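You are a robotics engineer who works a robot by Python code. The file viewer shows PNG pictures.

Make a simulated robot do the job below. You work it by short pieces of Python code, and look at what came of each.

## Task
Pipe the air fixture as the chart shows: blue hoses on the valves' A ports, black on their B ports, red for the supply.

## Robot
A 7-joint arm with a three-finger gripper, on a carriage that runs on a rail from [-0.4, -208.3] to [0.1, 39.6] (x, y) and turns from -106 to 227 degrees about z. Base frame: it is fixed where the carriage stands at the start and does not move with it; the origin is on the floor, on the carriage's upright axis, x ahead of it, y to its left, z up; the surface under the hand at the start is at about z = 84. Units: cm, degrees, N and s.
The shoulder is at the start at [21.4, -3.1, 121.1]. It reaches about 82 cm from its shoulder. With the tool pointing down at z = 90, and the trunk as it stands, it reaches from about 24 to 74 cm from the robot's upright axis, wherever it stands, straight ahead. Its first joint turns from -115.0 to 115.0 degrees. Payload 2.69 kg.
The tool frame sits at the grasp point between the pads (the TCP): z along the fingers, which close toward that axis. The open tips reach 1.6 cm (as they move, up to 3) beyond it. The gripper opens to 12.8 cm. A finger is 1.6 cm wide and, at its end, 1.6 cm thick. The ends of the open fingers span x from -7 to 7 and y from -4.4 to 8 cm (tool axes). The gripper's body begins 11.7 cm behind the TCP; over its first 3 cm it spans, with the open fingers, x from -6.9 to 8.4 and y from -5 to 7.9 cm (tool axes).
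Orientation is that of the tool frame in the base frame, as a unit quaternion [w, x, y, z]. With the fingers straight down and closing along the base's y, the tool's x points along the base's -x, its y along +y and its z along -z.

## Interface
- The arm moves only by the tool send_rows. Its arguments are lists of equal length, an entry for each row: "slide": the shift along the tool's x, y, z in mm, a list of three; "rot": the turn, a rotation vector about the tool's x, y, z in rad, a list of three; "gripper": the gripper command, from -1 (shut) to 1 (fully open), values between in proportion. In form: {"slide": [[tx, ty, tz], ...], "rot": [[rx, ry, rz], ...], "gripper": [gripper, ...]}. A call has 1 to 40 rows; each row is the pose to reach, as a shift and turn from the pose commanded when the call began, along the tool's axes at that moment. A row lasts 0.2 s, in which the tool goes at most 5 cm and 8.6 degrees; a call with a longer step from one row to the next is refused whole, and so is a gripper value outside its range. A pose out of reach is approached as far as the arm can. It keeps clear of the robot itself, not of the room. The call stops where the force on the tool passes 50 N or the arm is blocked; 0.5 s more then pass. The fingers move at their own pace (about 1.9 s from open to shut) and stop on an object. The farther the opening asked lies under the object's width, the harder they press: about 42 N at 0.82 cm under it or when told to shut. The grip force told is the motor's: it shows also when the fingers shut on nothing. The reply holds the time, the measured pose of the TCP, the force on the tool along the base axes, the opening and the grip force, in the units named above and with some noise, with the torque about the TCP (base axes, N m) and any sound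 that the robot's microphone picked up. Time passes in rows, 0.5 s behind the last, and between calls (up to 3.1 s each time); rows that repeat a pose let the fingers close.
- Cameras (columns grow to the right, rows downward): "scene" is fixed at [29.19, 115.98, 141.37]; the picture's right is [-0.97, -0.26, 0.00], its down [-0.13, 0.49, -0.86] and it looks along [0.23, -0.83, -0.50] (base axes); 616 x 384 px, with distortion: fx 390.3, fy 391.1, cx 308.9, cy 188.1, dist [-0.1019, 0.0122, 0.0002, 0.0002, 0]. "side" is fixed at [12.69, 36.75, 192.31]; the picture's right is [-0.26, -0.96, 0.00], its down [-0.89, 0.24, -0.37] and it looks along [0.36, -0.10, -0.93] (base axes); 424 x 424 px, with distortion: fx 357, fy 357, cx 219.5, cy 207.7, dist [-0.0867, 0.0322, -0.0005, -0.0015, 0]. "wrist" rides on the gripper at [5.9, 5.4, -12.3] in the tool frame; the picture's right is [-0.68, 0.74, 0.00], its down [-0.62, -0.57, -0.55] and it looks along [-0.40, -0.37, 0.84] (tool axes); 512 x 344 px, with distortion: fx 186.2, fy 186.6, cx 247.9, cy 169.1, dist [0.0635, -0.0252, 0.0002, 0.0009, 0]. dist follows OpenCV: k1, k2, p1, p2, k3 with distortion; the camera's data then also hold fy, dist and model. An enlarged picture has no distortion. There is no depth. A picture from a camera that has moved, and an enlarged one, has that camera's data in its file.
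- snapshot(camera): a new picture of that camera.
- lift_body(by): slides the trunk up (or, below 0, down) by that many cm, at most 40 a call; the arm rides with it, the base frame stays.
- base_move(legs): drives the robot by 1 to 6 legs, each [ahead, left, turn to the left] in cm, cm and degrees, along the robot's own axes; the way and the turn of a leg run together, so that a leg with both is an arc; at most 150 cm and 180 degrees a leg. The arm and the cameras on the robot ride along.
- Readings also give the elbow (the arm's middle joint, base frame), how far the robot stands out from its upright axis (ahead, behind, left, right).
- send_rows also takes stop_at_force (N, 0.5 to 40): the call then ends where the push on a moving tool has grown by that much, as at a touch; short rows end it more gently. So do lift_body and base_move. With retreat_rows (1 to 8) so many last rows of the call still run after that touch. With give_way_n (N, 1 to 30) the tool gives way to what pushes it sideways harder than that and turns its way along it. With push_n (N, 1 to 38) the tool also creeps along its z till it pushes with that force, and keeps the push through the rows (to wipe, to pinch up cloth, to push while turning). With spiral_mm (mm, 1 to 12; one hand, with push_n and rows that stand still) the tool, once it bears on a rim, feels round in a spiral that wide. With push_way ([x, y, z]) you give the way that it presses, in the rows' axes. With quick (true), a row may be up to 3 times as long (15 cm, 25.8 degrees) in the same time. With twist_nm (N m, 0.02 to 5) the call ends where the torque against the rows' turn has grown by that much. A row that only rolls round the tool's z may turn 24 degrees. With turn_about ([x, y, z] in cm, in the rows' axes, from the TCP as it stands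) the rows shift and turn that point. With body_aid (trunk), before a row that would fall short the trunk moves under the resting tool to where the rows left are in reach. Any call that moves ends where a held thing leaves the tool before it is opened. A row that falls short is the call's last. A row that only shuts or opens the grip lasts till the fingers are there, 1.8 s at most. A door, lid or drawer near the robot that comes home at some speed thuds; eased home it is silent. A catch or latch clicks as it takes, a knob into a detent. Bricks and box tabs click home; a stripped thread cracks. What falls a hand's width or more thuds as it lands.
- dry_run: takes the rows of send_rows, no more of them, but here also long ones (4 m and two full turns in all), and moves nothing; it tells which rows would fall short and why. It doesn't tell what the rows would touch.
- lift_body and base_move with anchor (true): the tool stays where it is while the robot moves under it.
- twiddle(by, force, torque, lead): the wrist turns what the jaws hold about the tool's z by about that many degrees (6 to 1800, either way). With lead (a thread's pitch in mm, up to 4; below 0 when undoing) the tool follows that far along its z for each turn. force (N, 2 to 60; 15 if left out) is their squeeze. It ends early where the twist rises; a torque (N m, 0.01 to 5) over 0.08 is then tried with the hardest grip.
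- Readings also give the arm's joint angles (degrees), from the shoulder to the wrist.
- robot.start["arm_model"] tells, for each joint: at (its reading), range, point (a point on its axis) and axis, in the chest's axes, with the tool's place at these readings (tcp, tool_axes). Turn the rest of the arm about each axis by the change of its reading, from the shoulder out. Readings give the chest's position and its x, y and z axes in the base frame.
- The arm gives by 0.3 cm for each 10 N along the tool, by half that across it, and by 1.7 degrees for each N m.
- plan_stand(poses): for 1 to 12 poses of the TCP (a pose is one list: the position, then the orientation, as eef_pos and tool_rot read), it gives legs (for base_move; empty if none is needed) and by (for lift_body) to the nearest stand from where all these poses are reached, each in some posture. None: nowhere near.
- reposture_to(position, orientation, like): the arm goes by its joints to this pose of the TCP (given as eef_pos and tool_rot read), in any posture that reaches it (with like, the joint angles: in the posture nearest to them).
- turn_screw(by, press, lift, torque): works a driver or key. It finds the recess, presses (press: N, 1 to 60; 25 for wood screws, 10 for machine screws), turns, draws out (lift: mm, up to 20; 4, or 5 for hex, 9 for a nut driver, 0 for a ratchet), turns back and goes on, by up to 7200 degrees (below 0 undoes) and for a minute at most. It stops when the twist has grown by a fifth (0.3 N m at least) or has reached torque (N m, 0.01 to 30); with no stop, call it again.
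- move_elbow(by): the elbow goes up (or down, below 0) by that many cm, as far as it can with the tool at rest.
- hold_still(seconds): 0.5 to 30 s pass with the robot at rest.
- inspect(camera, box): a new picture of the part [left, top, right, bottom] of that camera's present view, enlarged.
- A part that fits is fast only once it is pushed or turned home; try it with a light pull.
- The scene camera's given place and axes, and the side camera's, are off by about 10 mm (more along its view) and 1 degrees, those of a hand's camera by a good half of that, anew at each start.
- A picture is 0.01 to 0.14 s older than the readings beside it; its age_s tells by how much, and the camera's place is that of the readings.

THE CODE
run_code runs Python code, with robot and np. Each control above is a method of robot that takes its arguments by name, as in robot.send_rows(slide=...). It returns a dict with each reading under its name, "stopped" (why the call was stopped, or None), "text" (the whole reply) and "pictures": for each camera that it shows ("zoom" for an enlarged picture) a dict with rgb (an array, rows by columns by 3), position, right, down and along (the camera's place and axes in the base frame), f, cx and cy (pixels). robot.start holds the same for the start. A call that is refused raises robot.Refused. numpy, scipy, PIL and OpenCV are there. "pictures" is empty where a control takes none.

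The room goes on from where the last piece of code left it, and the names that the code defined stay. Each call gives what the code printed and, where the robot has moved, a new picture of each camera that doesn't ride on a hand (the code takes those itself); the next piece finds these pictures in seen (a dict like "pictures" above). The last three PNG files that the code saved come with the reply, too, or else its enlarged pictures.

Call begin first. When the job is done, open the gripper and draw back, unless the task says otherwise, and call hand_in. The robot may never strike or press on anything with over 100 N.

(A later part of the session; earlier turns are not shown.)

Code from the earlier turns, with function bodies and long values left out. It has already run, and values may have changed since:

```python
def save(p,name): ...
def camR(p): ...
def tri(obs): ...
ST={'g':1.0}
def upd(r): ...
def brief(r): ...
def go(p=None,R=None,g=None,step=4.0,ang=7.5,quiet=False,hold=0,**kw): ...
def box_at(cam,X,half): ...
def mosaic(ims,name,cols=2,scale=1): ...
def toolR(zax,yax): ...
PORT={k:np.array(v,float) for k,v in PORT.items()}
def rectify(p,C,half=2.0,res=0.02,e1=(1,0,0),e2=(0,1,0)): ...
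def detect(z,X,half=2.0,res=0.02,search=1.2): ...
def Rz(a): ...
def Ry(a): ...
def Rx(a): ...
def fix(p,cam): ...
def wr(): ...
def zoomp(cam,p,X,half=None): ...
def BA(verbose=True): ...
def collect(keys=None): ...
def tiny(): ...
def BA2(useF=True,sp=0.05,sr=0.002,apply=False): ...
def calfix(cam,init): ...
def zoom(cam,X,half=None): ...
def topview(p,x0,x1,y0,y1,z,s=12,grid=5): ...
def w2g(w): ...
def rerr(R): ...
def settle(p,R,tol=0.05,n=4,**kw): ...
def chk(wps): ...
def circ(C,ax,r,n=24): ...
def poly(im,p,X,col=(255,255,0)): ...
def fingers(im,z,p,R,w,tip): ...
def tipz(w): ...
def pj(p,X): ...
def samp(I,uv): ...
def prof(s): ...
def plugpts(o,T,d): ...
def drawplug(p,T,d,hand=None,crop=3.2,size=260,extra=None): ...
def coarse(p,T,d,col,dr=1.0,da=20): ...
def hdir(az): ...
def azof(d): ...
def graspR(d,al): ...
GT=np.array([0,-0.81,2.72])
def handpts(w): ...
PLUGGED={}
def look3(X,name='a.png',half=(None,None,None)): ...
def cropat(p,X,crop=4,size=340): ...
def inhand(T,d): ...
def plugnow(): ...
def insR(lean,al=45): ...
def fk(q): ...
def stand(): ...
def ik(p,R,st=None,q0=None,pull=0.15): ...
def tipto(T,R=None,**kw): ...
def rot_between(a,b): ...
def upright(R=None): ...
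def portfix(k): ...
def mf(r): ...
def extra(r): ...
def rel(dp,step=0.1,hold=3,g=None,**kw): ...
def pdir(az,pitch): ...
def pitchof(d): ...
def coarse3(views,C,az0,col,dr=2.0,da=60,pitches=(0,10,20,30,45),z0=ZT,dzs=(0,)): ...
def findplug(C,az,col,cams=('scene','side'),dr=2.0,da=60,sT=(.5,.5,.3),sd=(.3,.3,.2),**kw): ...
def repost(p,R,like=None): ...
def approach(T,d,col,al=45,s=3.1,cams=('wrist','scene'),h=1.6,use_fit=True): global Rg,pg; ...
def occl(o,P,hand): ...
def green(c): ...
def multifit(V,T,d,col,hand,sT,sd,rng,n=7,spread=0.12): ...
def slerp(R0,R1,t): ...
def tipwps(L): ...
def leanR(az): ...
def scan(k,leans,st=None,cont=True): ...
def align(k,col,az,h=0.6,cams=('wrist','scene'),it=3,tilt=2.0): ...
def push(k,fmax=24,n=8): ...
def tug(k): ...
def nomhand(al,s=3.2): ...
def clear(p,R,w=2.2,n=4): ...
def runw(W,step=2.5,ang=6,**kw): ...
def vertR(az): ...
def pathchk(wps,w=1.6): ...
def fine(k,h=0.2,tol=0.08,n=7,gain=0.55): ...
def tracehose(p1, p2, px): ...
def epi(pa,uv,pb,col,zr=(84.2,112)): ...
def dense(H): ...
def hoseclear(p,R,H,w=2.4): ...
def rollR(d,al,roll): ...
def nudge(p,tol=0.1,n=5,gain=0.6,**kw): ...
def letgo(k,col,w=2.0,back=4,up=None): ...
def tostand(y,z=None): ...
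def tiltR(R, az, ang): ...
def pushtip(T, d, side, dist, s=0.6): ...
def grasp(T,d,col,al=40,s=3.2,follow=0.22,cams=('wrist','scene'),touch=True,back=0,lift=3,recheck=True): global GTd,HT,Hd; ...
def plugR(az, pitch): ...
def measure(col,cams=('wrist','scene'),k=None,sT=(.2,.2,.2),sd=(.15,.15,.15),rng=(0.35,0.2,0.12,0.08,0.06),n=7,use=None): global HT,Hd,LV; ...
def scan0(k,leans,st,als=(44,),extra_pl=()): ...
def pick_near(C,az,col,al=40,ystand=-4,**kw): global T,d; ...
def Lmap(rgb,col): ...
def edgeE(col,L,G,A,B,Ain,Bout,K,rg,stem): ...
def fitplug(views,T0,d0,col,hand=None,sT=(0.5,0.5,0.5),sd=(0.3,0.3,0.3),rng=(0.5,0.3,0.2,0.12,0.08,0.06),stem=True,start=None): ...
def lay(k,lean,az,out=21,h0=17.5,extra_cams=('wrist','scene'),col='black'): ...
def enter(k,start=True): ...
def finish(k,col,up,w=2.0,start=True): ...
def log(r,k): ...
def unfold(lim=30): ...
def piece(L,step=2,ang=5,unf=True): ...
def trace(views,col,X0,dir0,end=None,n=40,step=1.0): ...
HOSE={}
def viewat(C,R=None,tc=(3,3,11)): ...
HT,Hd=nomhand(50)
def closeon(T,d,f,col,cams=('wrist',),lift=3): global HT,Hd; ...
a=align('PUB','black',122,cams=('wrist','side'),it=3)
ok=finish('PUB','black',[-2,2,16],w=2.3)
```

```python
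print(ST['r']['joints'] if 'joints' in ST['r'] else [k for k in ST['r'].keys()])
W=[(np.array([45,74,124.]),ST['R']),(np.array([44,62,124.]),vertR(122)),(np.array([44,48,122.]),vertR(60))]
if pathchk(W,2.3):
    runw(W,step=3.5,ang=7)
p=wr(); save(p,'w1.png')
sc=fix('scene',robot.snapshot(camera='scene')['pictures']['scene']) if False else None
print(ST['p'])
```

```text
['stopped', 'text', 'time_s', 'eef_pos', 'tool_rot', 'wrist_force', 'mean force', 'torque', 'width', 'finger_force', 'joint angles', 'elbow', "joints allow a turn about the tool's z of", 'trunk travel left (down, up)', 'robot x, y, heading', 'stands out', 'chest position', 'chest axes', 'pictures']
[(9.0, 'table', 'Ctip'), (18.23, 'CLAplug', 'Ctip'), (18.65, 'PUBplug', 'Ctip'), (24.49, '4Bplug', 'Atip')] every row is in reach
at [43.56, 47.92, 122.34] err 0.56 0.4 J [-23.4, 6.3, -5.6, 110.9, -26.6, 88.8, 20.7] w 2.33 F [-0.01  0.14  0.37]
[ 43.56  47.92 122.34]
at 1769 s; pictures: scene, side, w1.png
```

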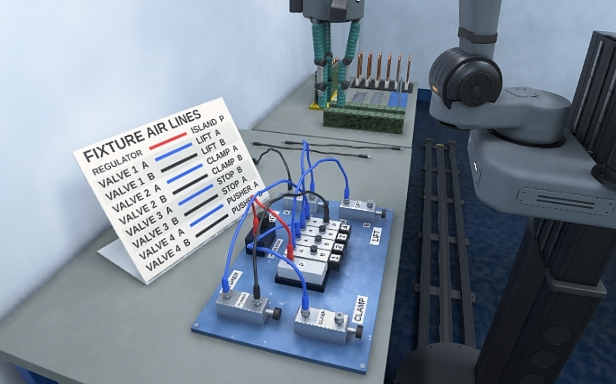

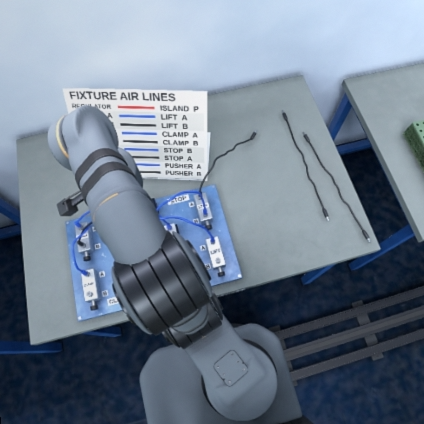

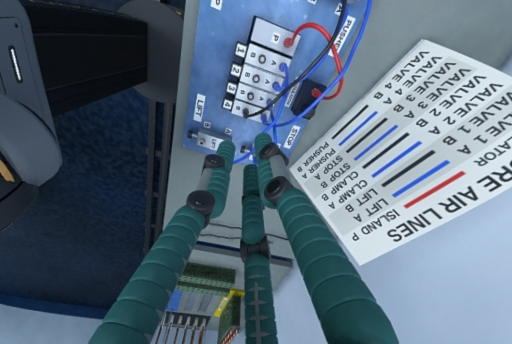

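```python
zoom('scene',[47,47,97],60)
T=np.array([78.7,5.3,84.7]); d=hdir(-43)
for al in (45,48):
    R=graspR(d,al)
    p=T-3.2*d-R@GT
    print(al,p,clear(p,R,2.35))
    for y in (4,10,16,22):
        print(y,ik(p,R,(y,0,124)))
```

```text
45 [75.37  8.4  87.2 ] [(1.81, 'table', 'A'), (4.07, 'chart', 'cam'), (10.82, 'STAplug', 'body'), (11.4, 'plate', 'body')]
4 (array([-27.16,  12.47,  78.38,  75.33,  98.59, -42.68,  62.32]), 3.1007914462909034e-14)
10 (array([-22.37,  14.03,  76.56,  81.22,  86.02, -40.35,  69.24]), 2.2099946514788705e-14)
16 (array([-17.58,  15.92,  75.65,  84.4 ,  74.94, -38.59,  74.  ]), 2.1551305544043936e-14)
22 (array([-13.62,  19.1 ,  75.52,  84.86,  65.28, -36.31,  76.15]), 5.1295213370717146e-14)
48 [75.47  8.31 87.26] [(2.0, 'table', 'A'), (4.63, 'chart', 'cam'), (12.19, 'STAplug', 'body'), (12.25, 'plate', 'body')]
4 (array([-25.37,  11.4 ,  77.1 ,  74.8 , 103.11, -39.67,  55.57]), 1.3568239194848522e-13)
10 (array([-20.53,  12.81,  75.3 ,  80.45,  90.52, -36.68,  62.09]), 1.3544461297815458e-13)
16 (array([-15.38,  14.09,  74.39,  83.46,  79.51, -34.4 ,  66.69]), 9.744591490744127e-14)
22 (array([-10.29,  15.56,  74.23,  84.01,  70.32, -31.95,  68.82]), 2.11985066572981e-14)
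at 1769 s; pictures: 1787_zoom.png
```

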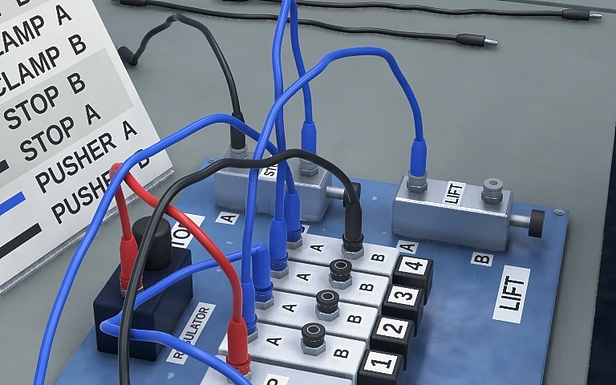

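```python
tostand(16)
T=np.array([78.7,5.3,84.7]); d=hdir(-43); R=graspR(d,48)
pg=T-3.2*d-R@GT
pv=pg+np.array([0,0,9])
W=[(np.array([56,20,122.]),vertR(0)),(np.array([70,10,112.]),slerp(vertR(-43),R,0.5)),(pv,R)]
if pathchk(W,2.35):
    runw(W,step=3.5,ang=7)
    go(ST['p'],ST['R'],g=w2g(2.35),hold=3)
    T2,d2,pics=findplug(T-2.4*d,-43,'black',cams=('wrist',),pitches=(0,),sT=(.5,.5,.03),sd=(.3,.3,.02))
    print(T2,d2,azof(d2))
```

```text
stand (17.0, -0.4, 124.27) [ 43.58  29.79 122.26]
[(4.29, 'chart', 'cam'), (9.0, 'table', 'Ctip'), (18.11, 'STAplug', 'body'), (25.46, 'plate', 'Btip')] every row is in reach
at [75.46, 8.7, 96.33] err 0.39 0.4 J [-59.6, 69.8, 73.8, 57.1, -69.4, 27.8, 168.6] w 2.33 F [0.1  0.15 0.16]
pos [75.46  8.7  96.32] F [-0.4  0.2  0.6] T [0.   0.03 0.01] w 2.33 gf 0.1 stop None J [-59.5  69.8  73.8  57.1 -69.4  27.8 168.6]
   | mean force: [0.0, 0.01, -0.16] | joints allow a turn about the tool's z of: [50.0, -360.0]
found [76.4   4.58 84.7 ] az -79.0 pitch -0.0 score 0.65 {'n': 0, 'rms': 9, 'q': 0, 'off': array([0., 0., 0.])}
[76.4   4.58 84.7 ] [ 0.19 -0.98  0.  ] -79.0
at 1779 s; pictures: scene, side, 1796_zoom.png
```

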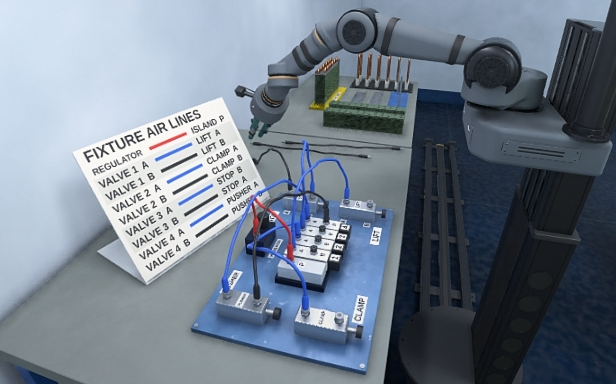

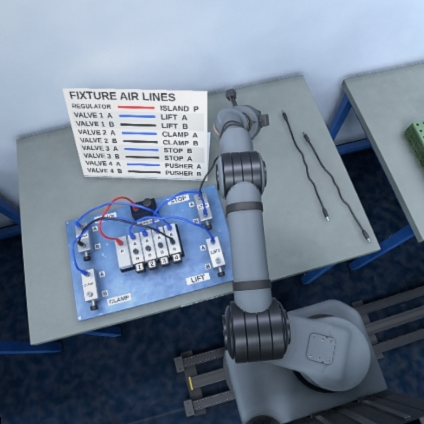

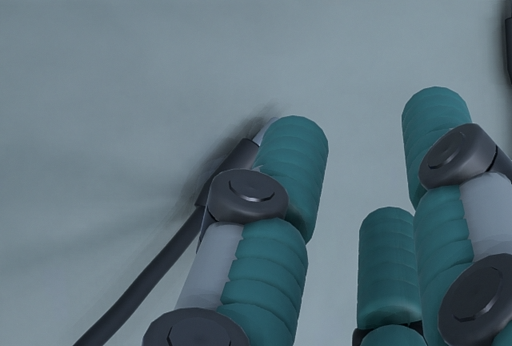

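```python
C=T-2.4*d
viewat(C,R)
print(clear(ST['p'],ST['R'],2.35))
T2,d2,pics=findplug(C,-43,'black',cams=('wrist',),pitches=(0,),sT=(.5,.5,.03),sd=(.3,.3,.02))
print(T2,d2,azof(d2))
```

```text
[(4.93, 'chart', 'cam'), (5.62, 'table', 'A'), (10.51, 'STAplug', 'body'), (12.1, 'plate', 'body')]
found [78.99  5.73 84.7 ] az -44.3 pitch 0.0 score 0.95 {'n': [62], 'rms': 0.015, 'q': 34.7, 'off': array([0., 0., 0.])}
[78.99  5.73 84.7 ] [ 0.72 -0.7  -0.  ] -44.33919561235039
at 1780 s; pictures: scene, side, 1800_zoom.png
```

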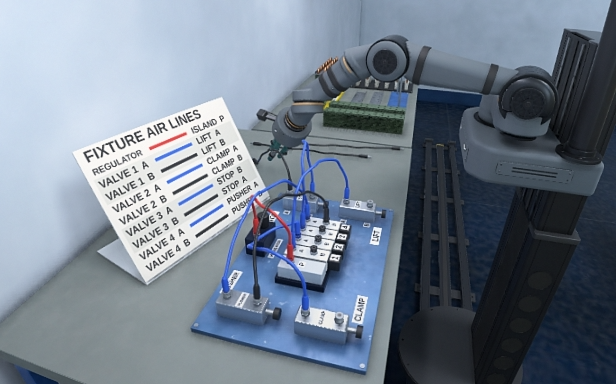

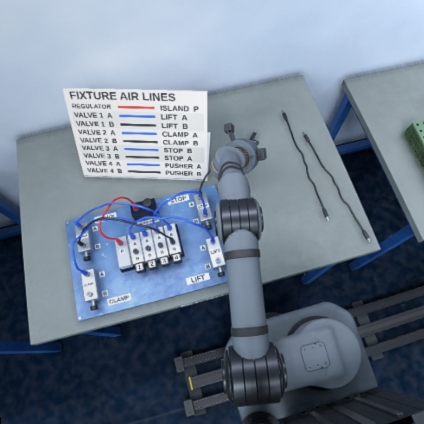

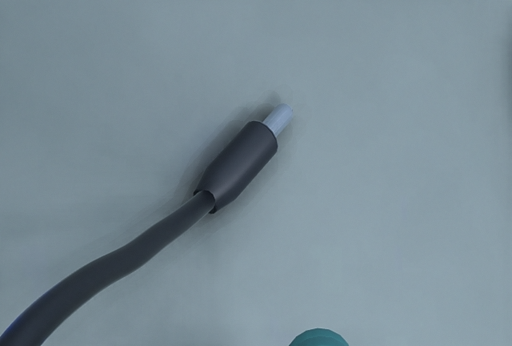

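```python
out=grasp(T2,d2,'black',al=47,cams=('wrist',))
print(ST['g'],ST['r']['width'],HT,Hd)
```

```text
recheck moved 0.18 az -44->-45 {'n': [43], 'rms': 0.012, 'q': 25.1, 'off': array([-0.  ,  0.01, -0.  ])}
touch [0.06 0.17 0.14] True
closed w 1.21 F [ 0.07 -0.13 -0.05] 
lifted w 1.16 F [-0.05  0.05 -0.04] 
plug [78.75  5.79 87.79] [ 0.69 -0.72  0.01] n [11] q 5.4 hand [-0.18  1.54  4.71] [-0.02  0.73  0.68] 
-1 1.16 [-0.18  1.54  4.71] [-0.02  0.73  0.68]
at 1793 s; pictures: scene, side, 1805_zoom.png, 1814_zoom.png
```

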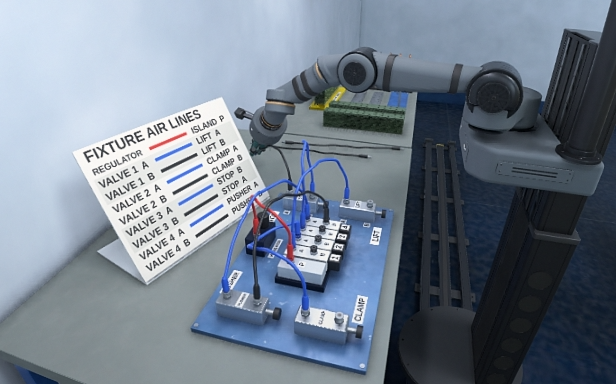

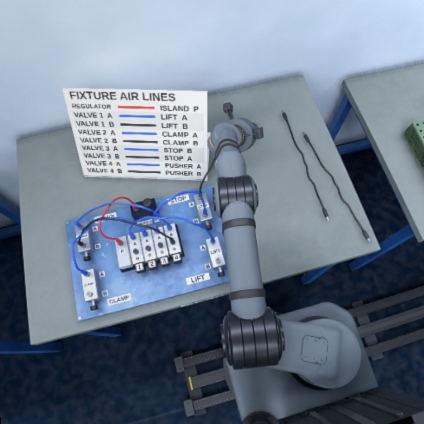

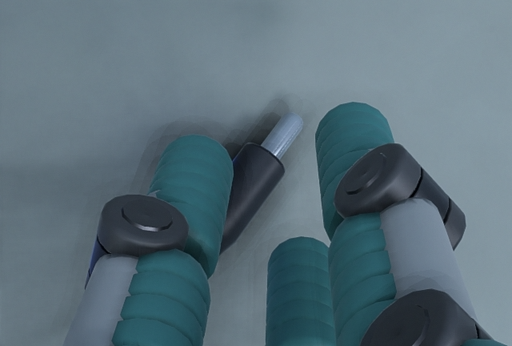

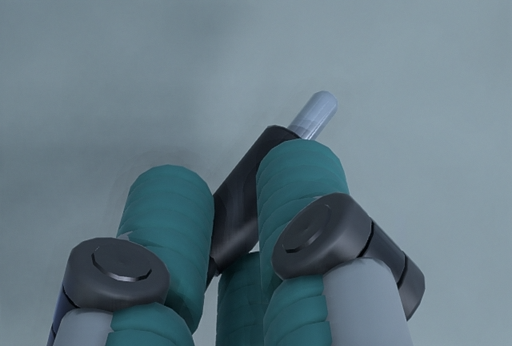

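```python
print(pdir(0,30), ST['r']['joint angles'])
L=[([76,9,98],plugR(-42,0)),([71,15,111],plugR(-25,0)),([68,25,117],plugR(10,0))]
ok=piece(L)
print(ok, plugnow())
p=wr(); save(p,'w1.png')
```

```text
[ 0.87  0.   -0.5 ] [-64.3, 73.6, 81.4, 44.0, -63.9, 33.4, 160.5]
at tip [ 68.07  24.99 117.  ] J [-69.1, 86.9, 18.5, 96.3, 29.4, 37.1, 23.9] w 1.16 F [-0.05  0.31  0.06]
True (array([ 68.07,  24.99, 117.  ]), array([0.98, 0.17, 0.01]))
at 1803 s; pictures: scene, side, w1.png
```

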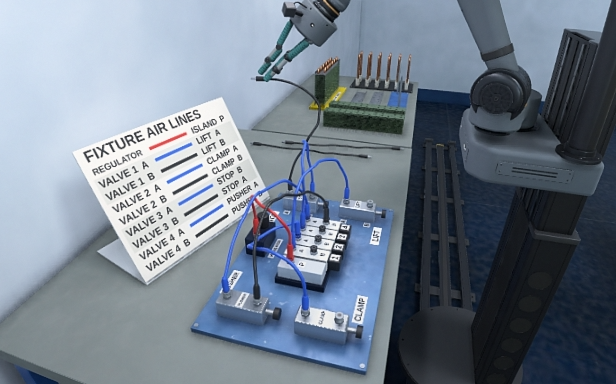

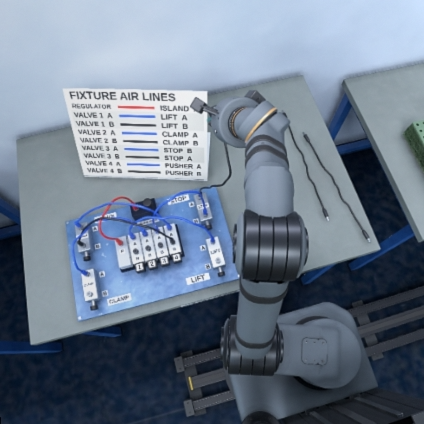

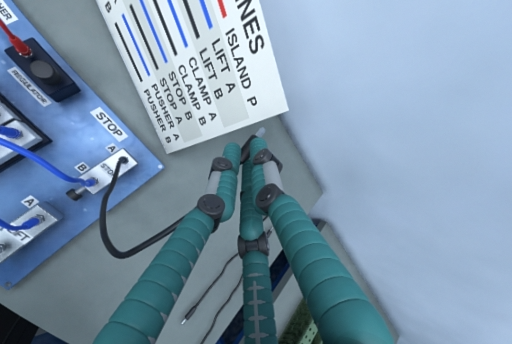

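```python
L=[([63,37,118],plugR(60,5)),([54,45,117],plugR(105,20)),([46,47,114],plugR(140,40))]
ok=piece(L)
print(ok, plugnow())
p=wr(); save(p,'w1.png')
zoom('scene',[48,42,102],70)
```

```text
at tip [ 46.06  46.78 113.95] J [-56.4, 31.8, 21.1, 75.5, -30.3, 103.1, -58.7] w 1.16 F [-0.16 -0.27 -0.39]
True (array([ 46.06,  46.78, 113.95]), array([-0.58,  0.49, -0.65]))
at 1816 s; pictures: scene, side, w1.png
```

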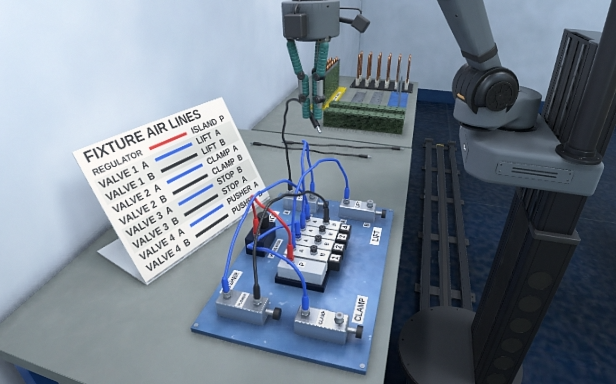

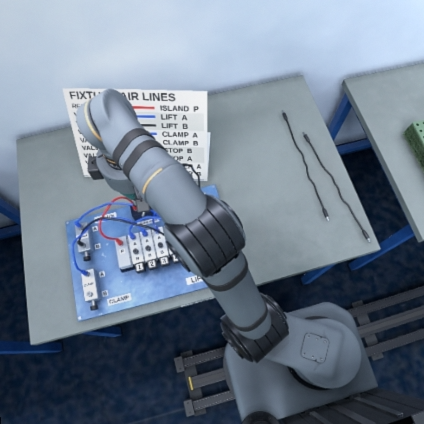

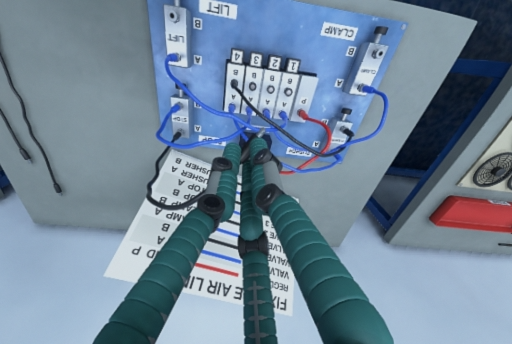

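```python
zoom('wrist',[45,47,97],60)
for y in (0,4,8,12):
    print('stand',y)
    scan('3B',[150,165,180,195],st=(y,0,124))
```

```text
stand 0
150 [-64. -11.  72.  69. -73.  77.  26.] 0.0 [(1.17, '4Bplug', 'Btip'), (1.73, '2B', 'Atip'), (1.96, '4B', 'Btip')]
165 [-55. -25.  65.  90. -82.  63.  40.] 0.0 [(0.92, '4Bplug', 'Btip'), (1.64, '2B', 'Atip'), (1.67, '4B', 'Btip')]
180 [-44. -39.  61. 105. -98.  55.  54.] 0.0 [(0.85, '4Bplug', 'Btip'), (1.54, '4B', 'Btip'), (1.63, '2B', 'Atip')]
195 [ -27.  -59.   59.  111. -115.   52.   62.] 0.0 [(0.71, '4Bplug', 'Btip'), (1.52, '4B', 'Btip'), (1.77, '2B', 'Atip')]
stand 4
150 [-64. -10.  67.  85. -76.  69.  37.] 0.0 [(1.17, '4Bplug', 'Btip'), (1.73, '2B', 'Atip'), (1.96, '4B', 'Btip')]
165 [-52. -27.  62. 102. -87.  59.  51.] 0.0 [(0.92, '4Bplug', 'Btip'), (1.64, '2B', 'Atip'), (1.67, '4B', 'Btip')]
180 [ -37.  -47.   59.  113. -103.   55.   63.] 0.0 [(0.85, '4Bplug', 'Btip'), (1.54, '4B', 'Btip'), (1.63, '2B', 'Atip')]
195 [ -19.  -68.   58.  117. -118.   54.   68.] 0.0 [(0.71, '4Bplug', 'Btip'), (1.52, '4B', 'Btip'), (1.77, '2B', 'Atip')]
stand 8
150 [-64.  -7.  63.  99. -80.  63.  48.] 0.0 [(1.17, '4Bplug', 'Btip'), (1.73, '2B', 'Atip'), (1.96, '4B', 'Btip')]
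165 [-48. -32.  59. 112. -93.  57.  62.] 0.0 [(0.92, '4Bplug', 'Btip'), (1.64, '2B', 'Atip'), (1.67, '4B', 'Btip')]
180 [ -30.  -56.   58.  119. -106.   55.   70.] 0.0 [(0.85, '4Bplug', 'Btip'), (1.54, '4B', 'Btip'), (1.63, '2B', 'Atip')]
195 [ -11.  -77.   57.  122. -121.   55.   73.] 0.0 [(0.71, '4Bplug', 'Btip'), (1.52, '4B', 'Btip'), (1.77, '2B', 'Atip')]
stand 12
150 [-66.  -3.  60. 110. -88.  58.  60.] 0.0 [(1.17, '4Bplug', 'Btip'), (1.73, '2B', 'Atip'), (1.96, '4B', 'Btip')]
165 [-43. -38.  58. 121. -98.  55.  72.] 0.0 [(0.92, '4Bplug', 'Btip'), (1.64, '2B', 'Atip'), (1.67, '4B', 'Btip')]
180 [ -21.  -66.   57.  124. -108.   55.   76.] 0.0 [(0.85, '4Bplug', 'Btip'), (1.54, '4B', 'Btip'), (1.63, '2B', 'Atip')]
195 [  -2.  -86.   57.  126. -125.   56.   78.] 0.0 [(0.71, '4Bplug', 'Btip'), (1.52, '4B', 'Btip'), (1.77, '2B', 'Atip')]
at 1819 s; pictures: 1836_zoom.png
```

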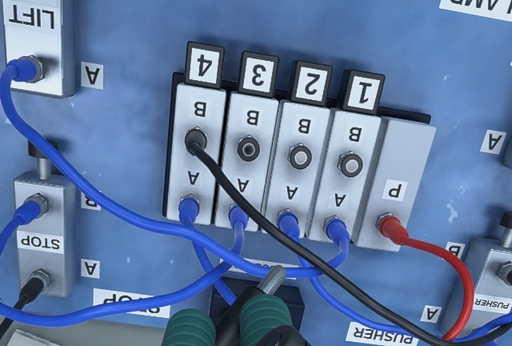

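```python
r=robot.base_move(legs=[[0,-10,0]],anchor=True)
print(brief(r) if callable(brief) else '')
print(r['stopped'], r['robot x, y, heading'], r['eef_pos'])
print(ST['p'])
```

```text
pos [ 47.35  45.71 118.84] F [-0.8  0.2  0.6] T [-0.01  0.02  0.  ] w 1.16 gf 42.3 stop None J [-55.   17.4  34.2  52.9 -36.3 115.7 -51.7]
None
None [-0.12, 6.84, -0.5] [47.35, 45.71, 118.84]
[ 47.34  45.6  118.59]
at 1824 s; pictures: scene, side
```

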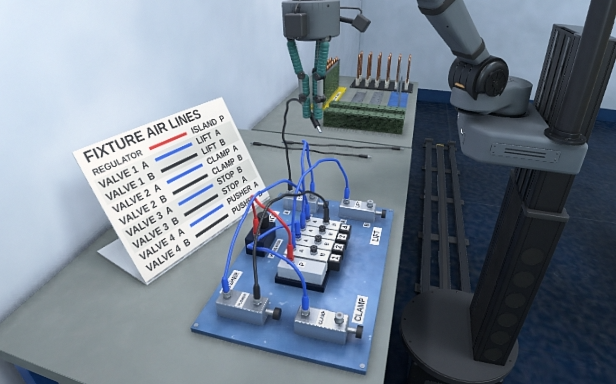

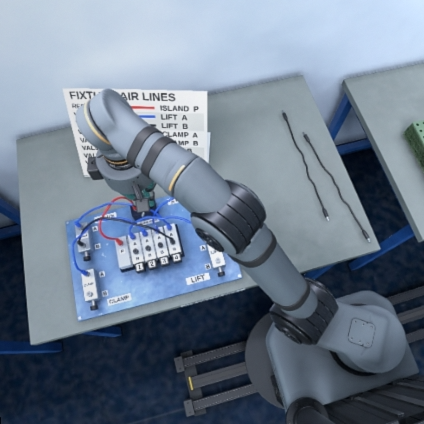

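```python
from scipy.spatial.transform import Rotation as _Rot
def sync(r):
    q=r['tool_rot']; ST['p']=np.array(r['eef_pos'],float); ST['R']=_Rot.from_quat([q[1],q[2],q[3],q[0]]).as_matrix(); ST['r']=r
print(np.round(ST['R'],3)); sync(r); print(np.round(ST['R'],3))
P=np.array(PORT['3B'])
L=[([43,48,108],plugR(152,68)),([43,47.5,101],leanR(155)),(P+[0,0,4],leanR(155))]
ok=piece(L)
print(ok, plugnow())
measure('black',cams=('wrist','scene'),k='3B')
print(HT,Hd)
```

```text
[[-0.64 -0.77 -0.04]
 [-0.77  0.64  0.01]
 [ 0.02  0.04 -1.  ]]
[[-0.64 -0.77 -0.05]
 [-0.77  0.64  0.01]
 [ 0.02  0.04 -1.  ]]
at tip [44.89 46.71 95.34] J [-91.5, 29.7, 47.8, 102.2, -84.4, 61.4, 33.2] w 1.16 F [-0.01 -0.07 -0.23]
True (array([44.89, 46.71, 95.34]), array([ 0., -0., -1.]))
plug [ 0.23 -0.24  3.94] [ 0.02 -0.02 -1.  ] n [11, 8] q 8.1 hand [-0.06  1.57  4.9 ] [-0.01  0.72  0.7 ]  portseen [-0.06 -0.03 -0.08] s=0.21
[-0.06  1.57  4.9 ] [-0.01  0.72  0.7 ]
at 1834 s; pictures: scene, side, 1847_zoom.png, 1848_zoom.png
```

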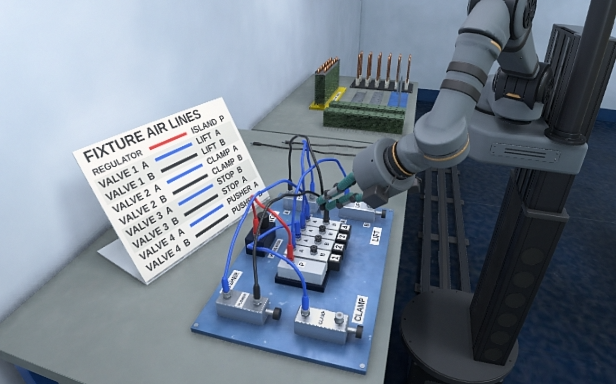

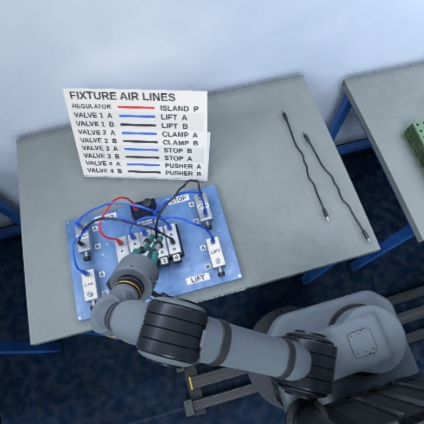

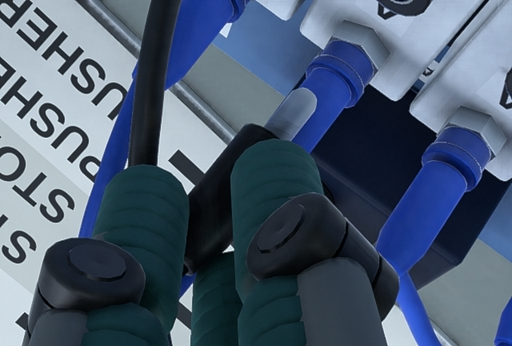

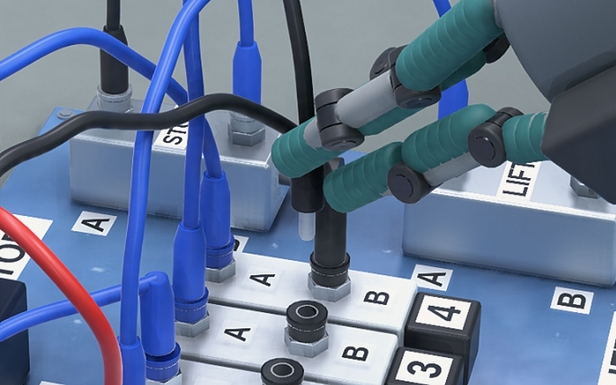

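```python
a=align('3B','black',155,cams=('wrist','scene'),it=3)
```

```text
plug [ 0.21 -0.06  0.64] [ 0.04 -0.01 -1.  ] n [11, 9] q 8.8 hand [-0.02  1.36  5.13] [-0.01  0.69  0.72]  portseen [-0.03 -0.02 -0.06] s=0.62
plug [-0.06  0.26  0.63] [ 0.04  0.01 -1.  ] n [8, 13] q 11.0 hand [-0.22  1.38  5.16] [-0.04  0.67  0.75]  portseen [-0.05 -0.05 -0.07] s=0.56
plug [0.13 0.1  0.54] [ 0.03 -0.02 -1.  ] n [9, 14] q 12.5 hand [-0.29  1.33  5.26] [-0.03  0.63  0.77]  portseen [-0.03 -0.01 -0.05] s=0.64
lean 155 alpha 39 [(0.91, '3B', 'Ctip'), (1.18, '4Bplug', 'Btip'), (1.66, 'isl', 'Ctip'), (1.75, '2B', 'Atip')] F [-0.4  -0.22 -0.01]
at 1850 s; pictures: scene, side, 1861_zoom.png, 1864_zoom.png, 1865_zoom.png
```

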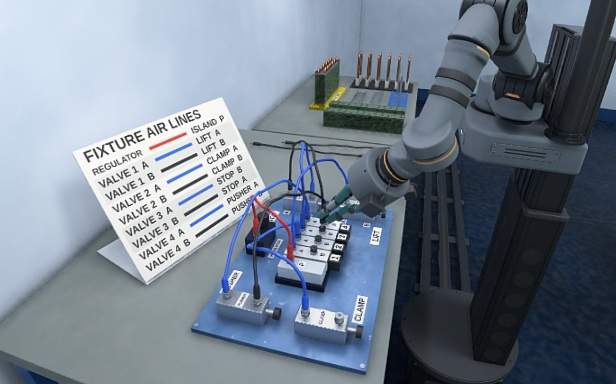

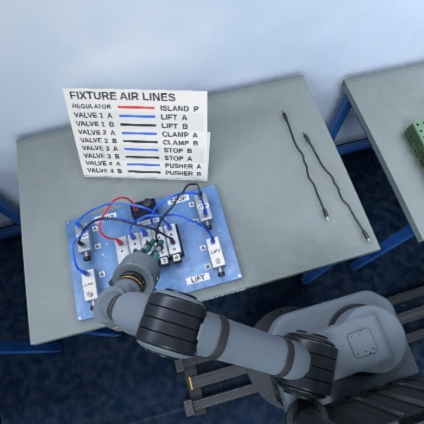

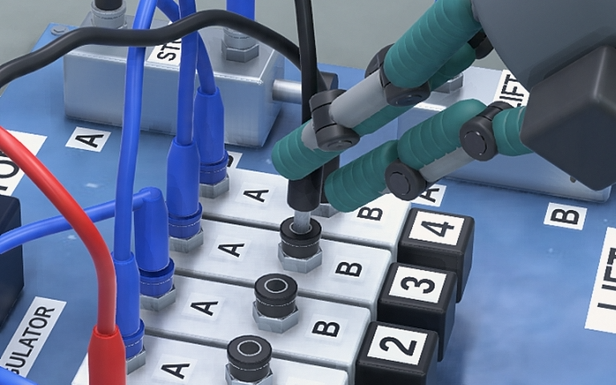

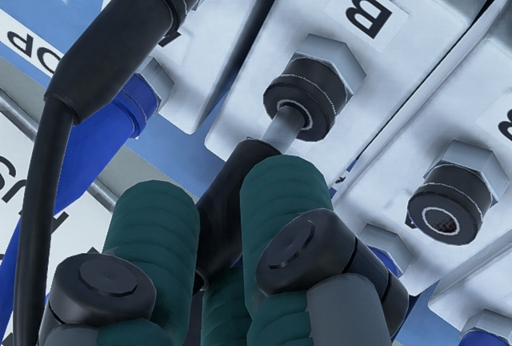

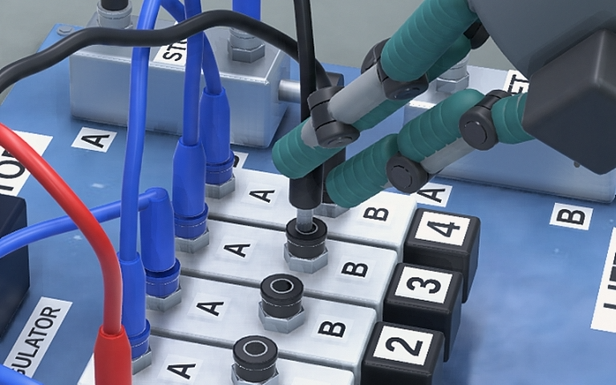

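```python
print([x.shape for x in a])
mosaic(a,'ov.png',cols=2,scale=2)
print(plugnow(), PORT['3B'])
```

```text
[(260, 260, 3), (260, 260, 3)]
(array([44.85, 46.89, 91.79]), array([ 0.03, -0.02, -1.  ])) [44.72 46.79 91.25]
at 1850 s; pictures: ov.png
```

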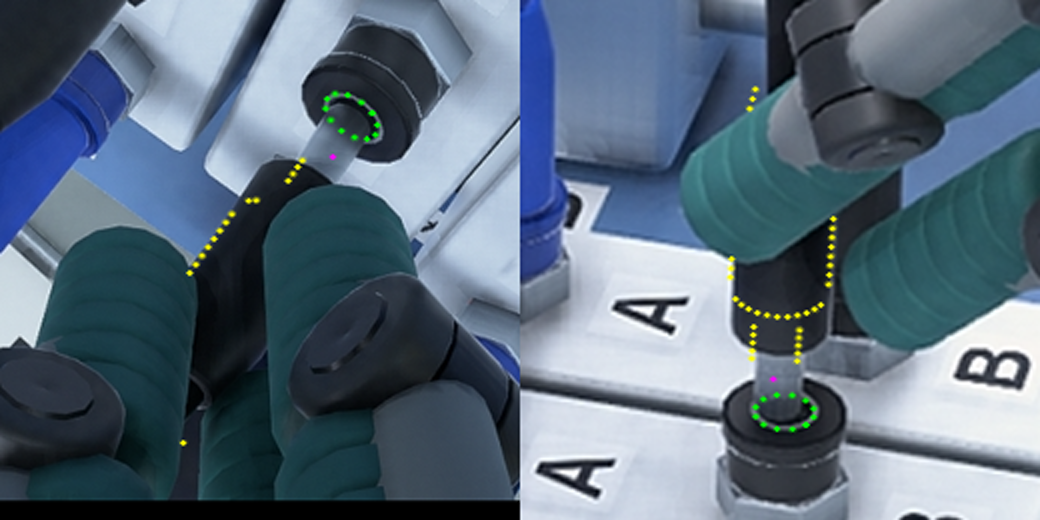

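```python
rel([0,0,0.8],step=0.3,hold=3)
Hd=np.array([-0.01,0.70,0.71]); Hd/=np.linalg.norm(Hd)
HT=np.array([-0.2,1.33,5.26])+0.55*Hd
a=measure('black',cams=('wrist','scene'),k='3B',sT=(0.3,0.3,0.3))
print(type(a),len(a))
a=measure('black',cams=('wrist','scene'),k='3B')
try:
    mosaic(a,'ov.png',cols=2,scale=2)
except Exception as e:
    print(e,[type(x) for x in a])
```

```text
plug [ 0.13 -0.12  0.65] [ 0.   -0.06 -1.  ] n [27, 33] q 36.0 hand [-0.11  1.79  5.57] [0.02 0.65 0.76]  portseen [-0.01  0.   -0.02] s=0.91
<class 'list'> 2
plug [ 0.14 -0.12  0.61] [ 0.02 -0.06 -1.  ] n [28, 31] q 38.1 hand [-0.12  1.81  5.61] [0.01 0.64 0.77]  portseen [-0.01  0.   -0.02] s=0.93
at 1857 s; pictures: scene, side, ov.png
```

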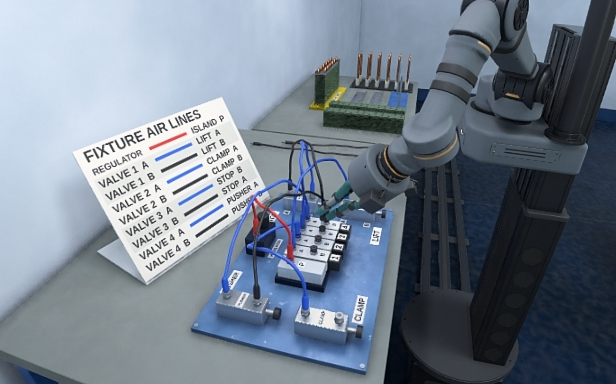

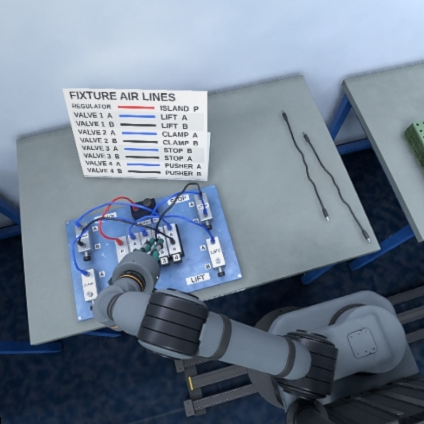

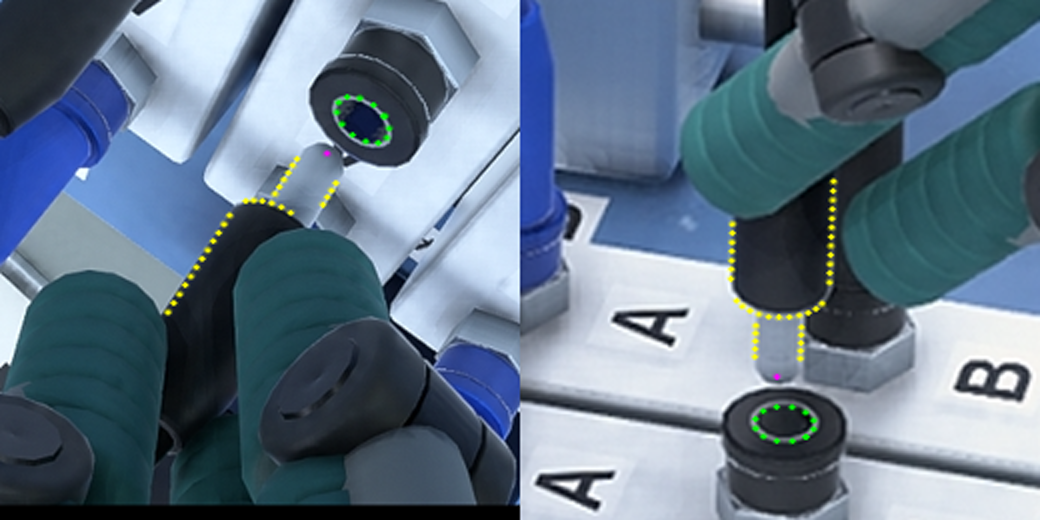

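```python
a=align('3B','black',155,cams=('wrist','scene'),it=3)
mosaic(a,'ov.png',cols=2,scale=2)
```

```text
plug [ 0.08 -0.15  0.56] [ 0.01  0.   -1.  ] n [30, 33] q 37.2 hand [-0.08  1.83  5.76] [0.01 0.63 0.77]  portseen [-0.05 -0.04 -0.06] s=0.91
plug [-0.    0.05  0.63] [-0.01  0.   -1.  ] n [31, 34] q 39.0 hand [-0.09  1.87  5.75] [0.01 0.64 0.77]  portseen [-0.05 -0.07 -0.06] s=0.89
lean 155 alpha 40 [(1.1, '4Bplug', 'Btip'), (1.51, '3B', 'Ctip'), (2.1, '2B', 'Ctip'), (2.48, 'isl', 'Ctip')] F [-0.05 -0.07 -0.2 ]
at 1866 s; pictures: scene, side, ov.png
```

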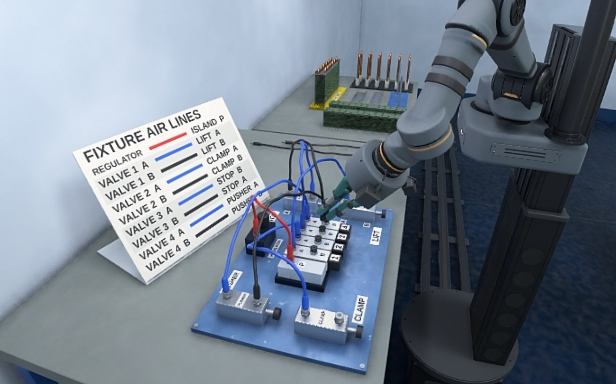

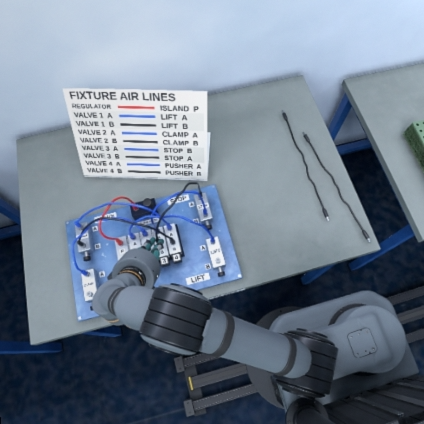

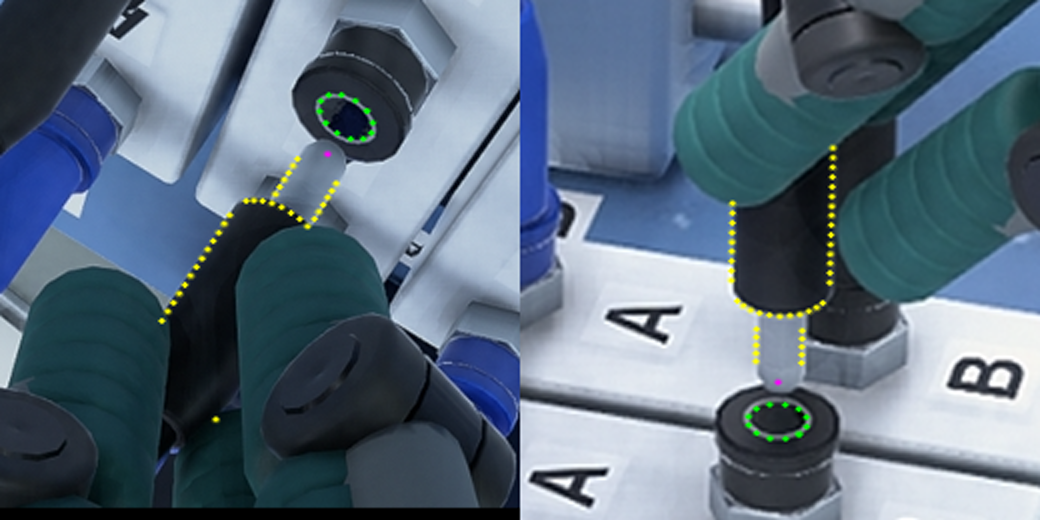

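```python
ok=finish('3B','black',[-3,1,8],w=2.0)
print(ok, ST['p'])
zoom('scene',PORT['3B']+np.array([0,0,2]),25)
```

```text
fine 2 [-0.    0.02  0.12] [-0.29 -0.33  0.03]
tip [-0.02  0.01 -0.14] F [-0.  -0.   0.2] w 1.12 
tip [-0.04  0.04 -0.2 ] F [-0.6  0.8  0.6] w 1.12 
tip [-0.    0.05 -0.4 ] F [-0.4 -0.1  2.6] w 1.12 
tip [ 0.07 -0.06 -0.38] F [-0.  -0.1  5.2] w 1.12 
tip [ 0.06  0.01 -0.62] F [-1.2 -0.3  6.2] w 1.12 
tip [ 0.08 -0.03 -0.92] F [-0.  -0.1 10.8] w 1.12 
tip [ 0.15 -0.09 -1.03] F [ 0.1 -0.3 13.8] w 1.12 
tip [ 0.1  -0.02 -1.34] F [ 1.4  0.1 12.1] w 1.12 heard: snap
tip [ 0.06  0.05 -1.45] F [ 1.4 -0.9 -5.6] w 1.12 
holds
open F [ 0.29  0.36 -0.2 ] back F [0.23 0.08 0.29] 
up F [ 0.58 -0.28  0.03] 
True [ 37.49  49.56 107.63]
at 1896 s; pictures: scene, side, 1903_zoom.png
```

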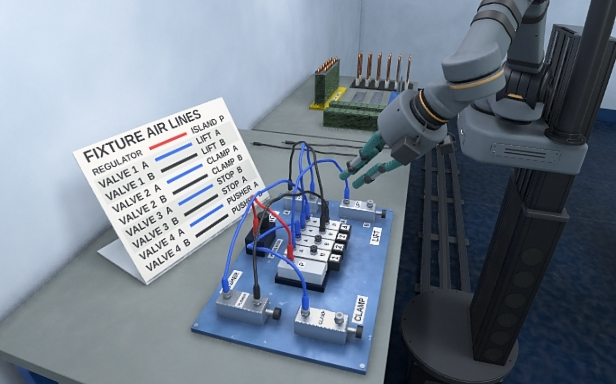

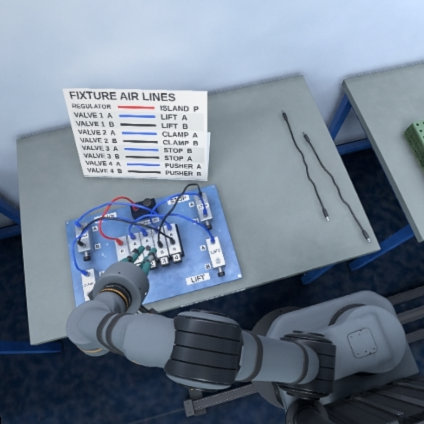

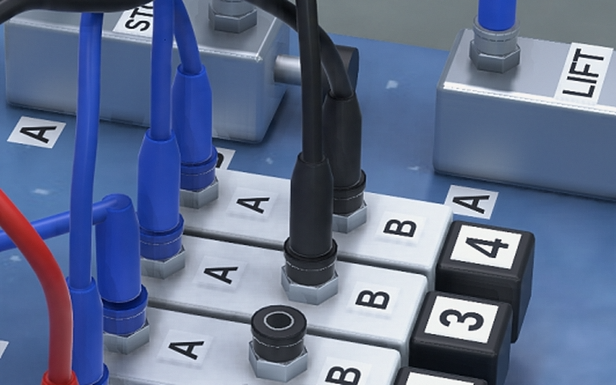

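```python
W=[(np.array([37,48,120.]),ST['R']),(np.array([42,35,122.]),vertR(170)),(np.array([42,5,120.]),vertR(180))]
if pathchk(W,2.0):
    runw(W,step=3.5,ang=7)
p=zoom('side',[42,50,86],110)
tv=topview(p,26,60,22,80,85.3,s=14,grid=5)
print(type(tv))
try:
    save(tv,'tv.png')
except Exception as e:
    print(e)
```

```text
[(9.0, 'table', 'Ctip'), (13.09, '3Bplug', 'Ctip'), (14.15, '4Bplug', 'Ctip'), (24.84, 'LIAplug', 'Atip')] every row is in reach
at [41.83, 4.75, 119.87] err 0.33 0.7 J [-21.2, 40.6, -9.5, 111.4, -27.9, 92.6, -137.1] w 2.01 F [ 0.1   0.   -0.04]
<class 'numpy.ndarray'>
only integers, slices (`:`), ellipsis (`...`), numpy.newaxis (`None`) and integer or boolean arrays are valid indices
at 1902 s; pictures: scene, side, 1910_zoom.png
```

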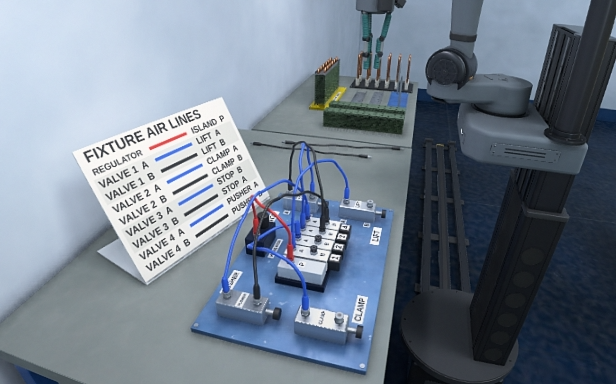

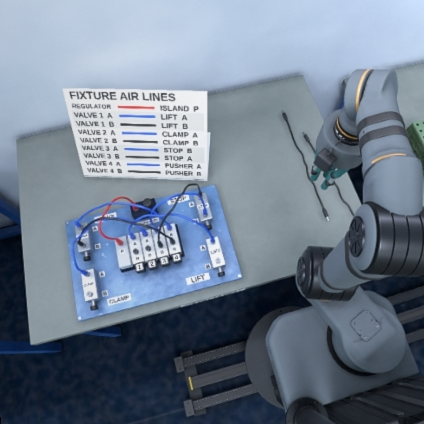

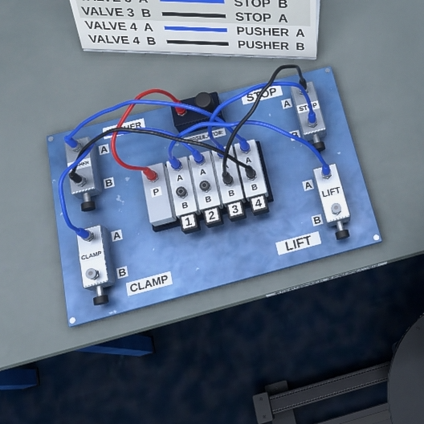

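```python
from PIL import Image
Image.fromarray(tv).save('tv.png')
print([ (j['range']) for j in robot.start['arm_model']['joints']] if 'joints' in robot.start['arm_model'] else robot.start['arm_model'])
for y in (30,38):
    print('stand',y)
    scan('CLB',[80,90,100,110],st=(y,0,124))
import itertools
def allik(p,R,st,n=25,seed=0):
    rng=np.random.default_rng(seed); out=[]
    for i in range(n):
        q0=np.array([rng.uniform(-90,90),rng.uniform(-30,80),rng.uniform(-80,80),rng.uniform(40,120),rng.uniform(-150,150),rng.uniform(-100,100),rng.uniform(-200,200)])
        q,e=ik(p,R,st,q0)
        if e<0.01: out.append(np.round(q))
    return out
T=np.array([34,38,85.9]); d=hdir(-90); R=graspR(d,45); p=T-3.0*d-R@GT
print(clear(p,R,2.35))
for y in (4,16,30):
    print('stand',y)
    o=allik(p,R,(y,0,124),12)
    for q in o: print(q)
```

```text
{'at': [11.25, 8.69, 10.7, 96.98, -24.97, 85.91, -44.91], 'range': [[-112.0, 112.0], [-135.0, 135.0], [-18.0, 155.0], [2.0, 147.0], [-164.0, 164.0], [-164.0, 164.0], [-172.0, 172.0]], 'point': [[6.0, 0.0, -10.0], [21.4, -3.06, -2.0], [21.4, -3.06, 0.0], [29.66, -6.06, 27.57], [37.34, -8.84, 28.65], [51.54, -13.99, 23.83], [51.53, -13.99, 16.83]], 'axis': [[0.0, 0.0, -1.0], [0.0, 0.0, -1.0], [0.341, 0.9401, 0.0], [0.341, 0.9401, 0.0], [0.8957, -0.3249, -0.3038], [0.6113, 0.6133, -0.5002], [-0.0001, 0.0, -1.0]], 'slides': [False, False, False, False, False, False, False], 'tcp': [51.53, -13.99, -4.17], 'tool_axes': [[-1.0, 0.0, 0.0001], [0.0, 1.0, 0.0], [-0.0001, 0.0, -1.0]]}
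stand 30
80 [-61.  -0.  91.  16. -68. 142.  15.] 0.4 [(2.5, 'CL', 'Ctip'), (3.12, 'CLr', 'Ctip'), (3.23, 'CLAplug', 'A')]
90 [-61.  -3.  83.  36. -58. 121.  26.] 0.0 [(2.5, 'CL', 'Ctip'), (3.0, 'CLr', 'Ctip'), (3.39, 'CLAplug', 'Atip')]
100 [-59.  -9.  76.  51. -54. 107.  32.] 0.0 [(2.49, 'CL', 'Ctip'), (2.9, 'CLr', 'Ctip'), (3.4, 'CLAplug', 'Atip')]
110 [-58. -14.  71.  63. -52.  95.  35.] 0.0 [(2.46, 'CL', 'Ctip'), (2.84, 'CLr', 'Ctip'), (3.47, 'CLAplug', 'Atip')]
stand 38
80 [-56.  -2.  68.  72. -42.  93.  48.] 0.0 [(2.5, 'CL', 'Ctip'), (3.12, 'CLr', 'Ctip'), (3.23, 'CLAplug', 'A')]
90 [-52. -10.  65.  78. -43.  87.  48.] 0.0 [(2.5, 'CL', 'Ctip'), (3.0, 'CLr', 'Ctip'), (3.39, 'CLAplug', 'Atip')]
100 [-52. -14.  63.  85. -45.  81.  49.] 0.0 [(2.49, 'CL', 'Ctip'), (2.9, 'CLr', 'Ctip'), (3.4, 'CLAplug', 'Atip')]
110 [-53. -17.  60.  93. -48.  73.  51.] 0.0 [(2.46, 'CL', 'Ctip'), (2.84, 'CLr', 'Ctip'), (3.47, 'CLAplug', 'Atip')]
[(-0.18, 'plate', 'Atip'), (1.65, 'isl', 'B'), (3.01, 'table', 'A'), (4.02, '3Bplug', 'cam')]
stand 4
[ -60.   -6.   90.   39.  -54.  113. -146.]
[ -60.   -6.   90.   39.  -54.  113. -146.]
[ -60.   -6.   90.   39.  -54.  113. -146.]
[ -68.    4.   90.   40.  -55.  112. -147.]
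stand 16
[ -54.   -7.   72.   92.  -43.   70. -119.]
[ -51.  -11.   72.   91.  -42.   71. -119.]
[ -53.   -9.   72.   91.  -43.   70. -119.]
[ -72.   18.   72.   90.  -48.   70. -121.]
stand 30
[-51.   2.  67. 123. -62.  44. -89.]
[-45.  -5.  67. 123. -59.  43. -90.]
[-47.  -3.  67. 123. -60.  43. -90.]
[-73.  37.  68. 118. -72.  49. -96.]
[-67.  28.  67. 120. 134. -47. 112.]
[-64.  24.  67. 121. 135. -46. 112.]
[-68.  29.  67. 120. 134. -47. 112.]
at 1902 s; pictures: tv.png
```

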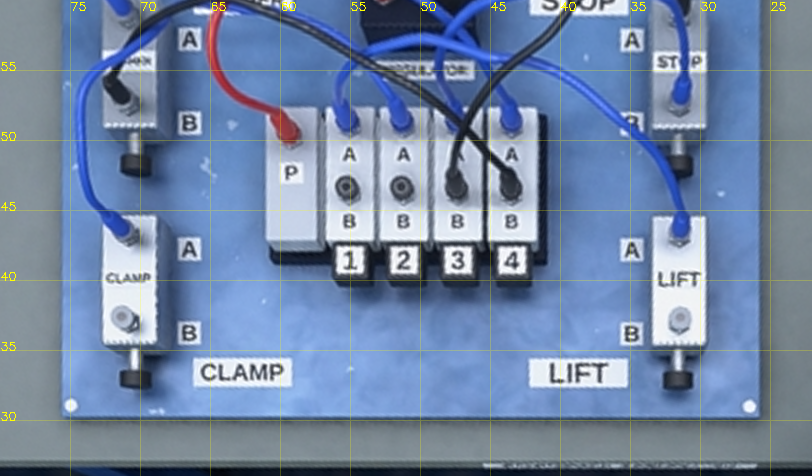

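```python
out=pick_near(np.array([42.7,-6.2,84.7]),180,'black',al=40,ystand=-4)
print(ST['g'],ST['r']['width'],HT,Hd)
```

```text
stand (-3.83, 0.1, 122.65) [ 41.86  -5.7  122.59]
found [40.25 -6.15 84.82] az -179.7 pitch -1.6 score 0.81 {'n': [67, 67], 'rms': 0.016, 'q': 73.6, 'off': array([0., 0., 0.])}
[(1.45, 'table', 'A'), (24.55, 'chart', 'body'), (25.69, 'plate', 'box'), (35.78, 'STBplug', 'Atip')] every row is in reach
at [44.9, -6.34, 91.95] err 0.3 0.1 J [-7.3, 13.0, 76.6, 66.6, -38.5, 106.8, -127.4] w 2.4 F [ 0.   -0.01  0.21]
recheck moved 0.05 az -180->-179 {'n': [35, 56], 'rms': 0.017, 'q': 42.7, 'off': array([ 0.03, -0.01, -0.02])}
touch [ 0.03 -0.21  0.3 ] True
closed w 1.39 F [ 0.84 -0.04  3.03] 
lifted w 1.31 F [ 0.42  0.11 -0.08] 
plug [40.27 -6.44 87.62] [-1.   -0.02 -0.02] n [21, 40] q 29.6 hand [0.12 1.25 5.31] [0.01 0.62 0.79] 
-1 1.31 [0.12 1.25 5.31] [0.01 0.62 0.79]
at 1924 s; pictures: scene, side, a.png
```

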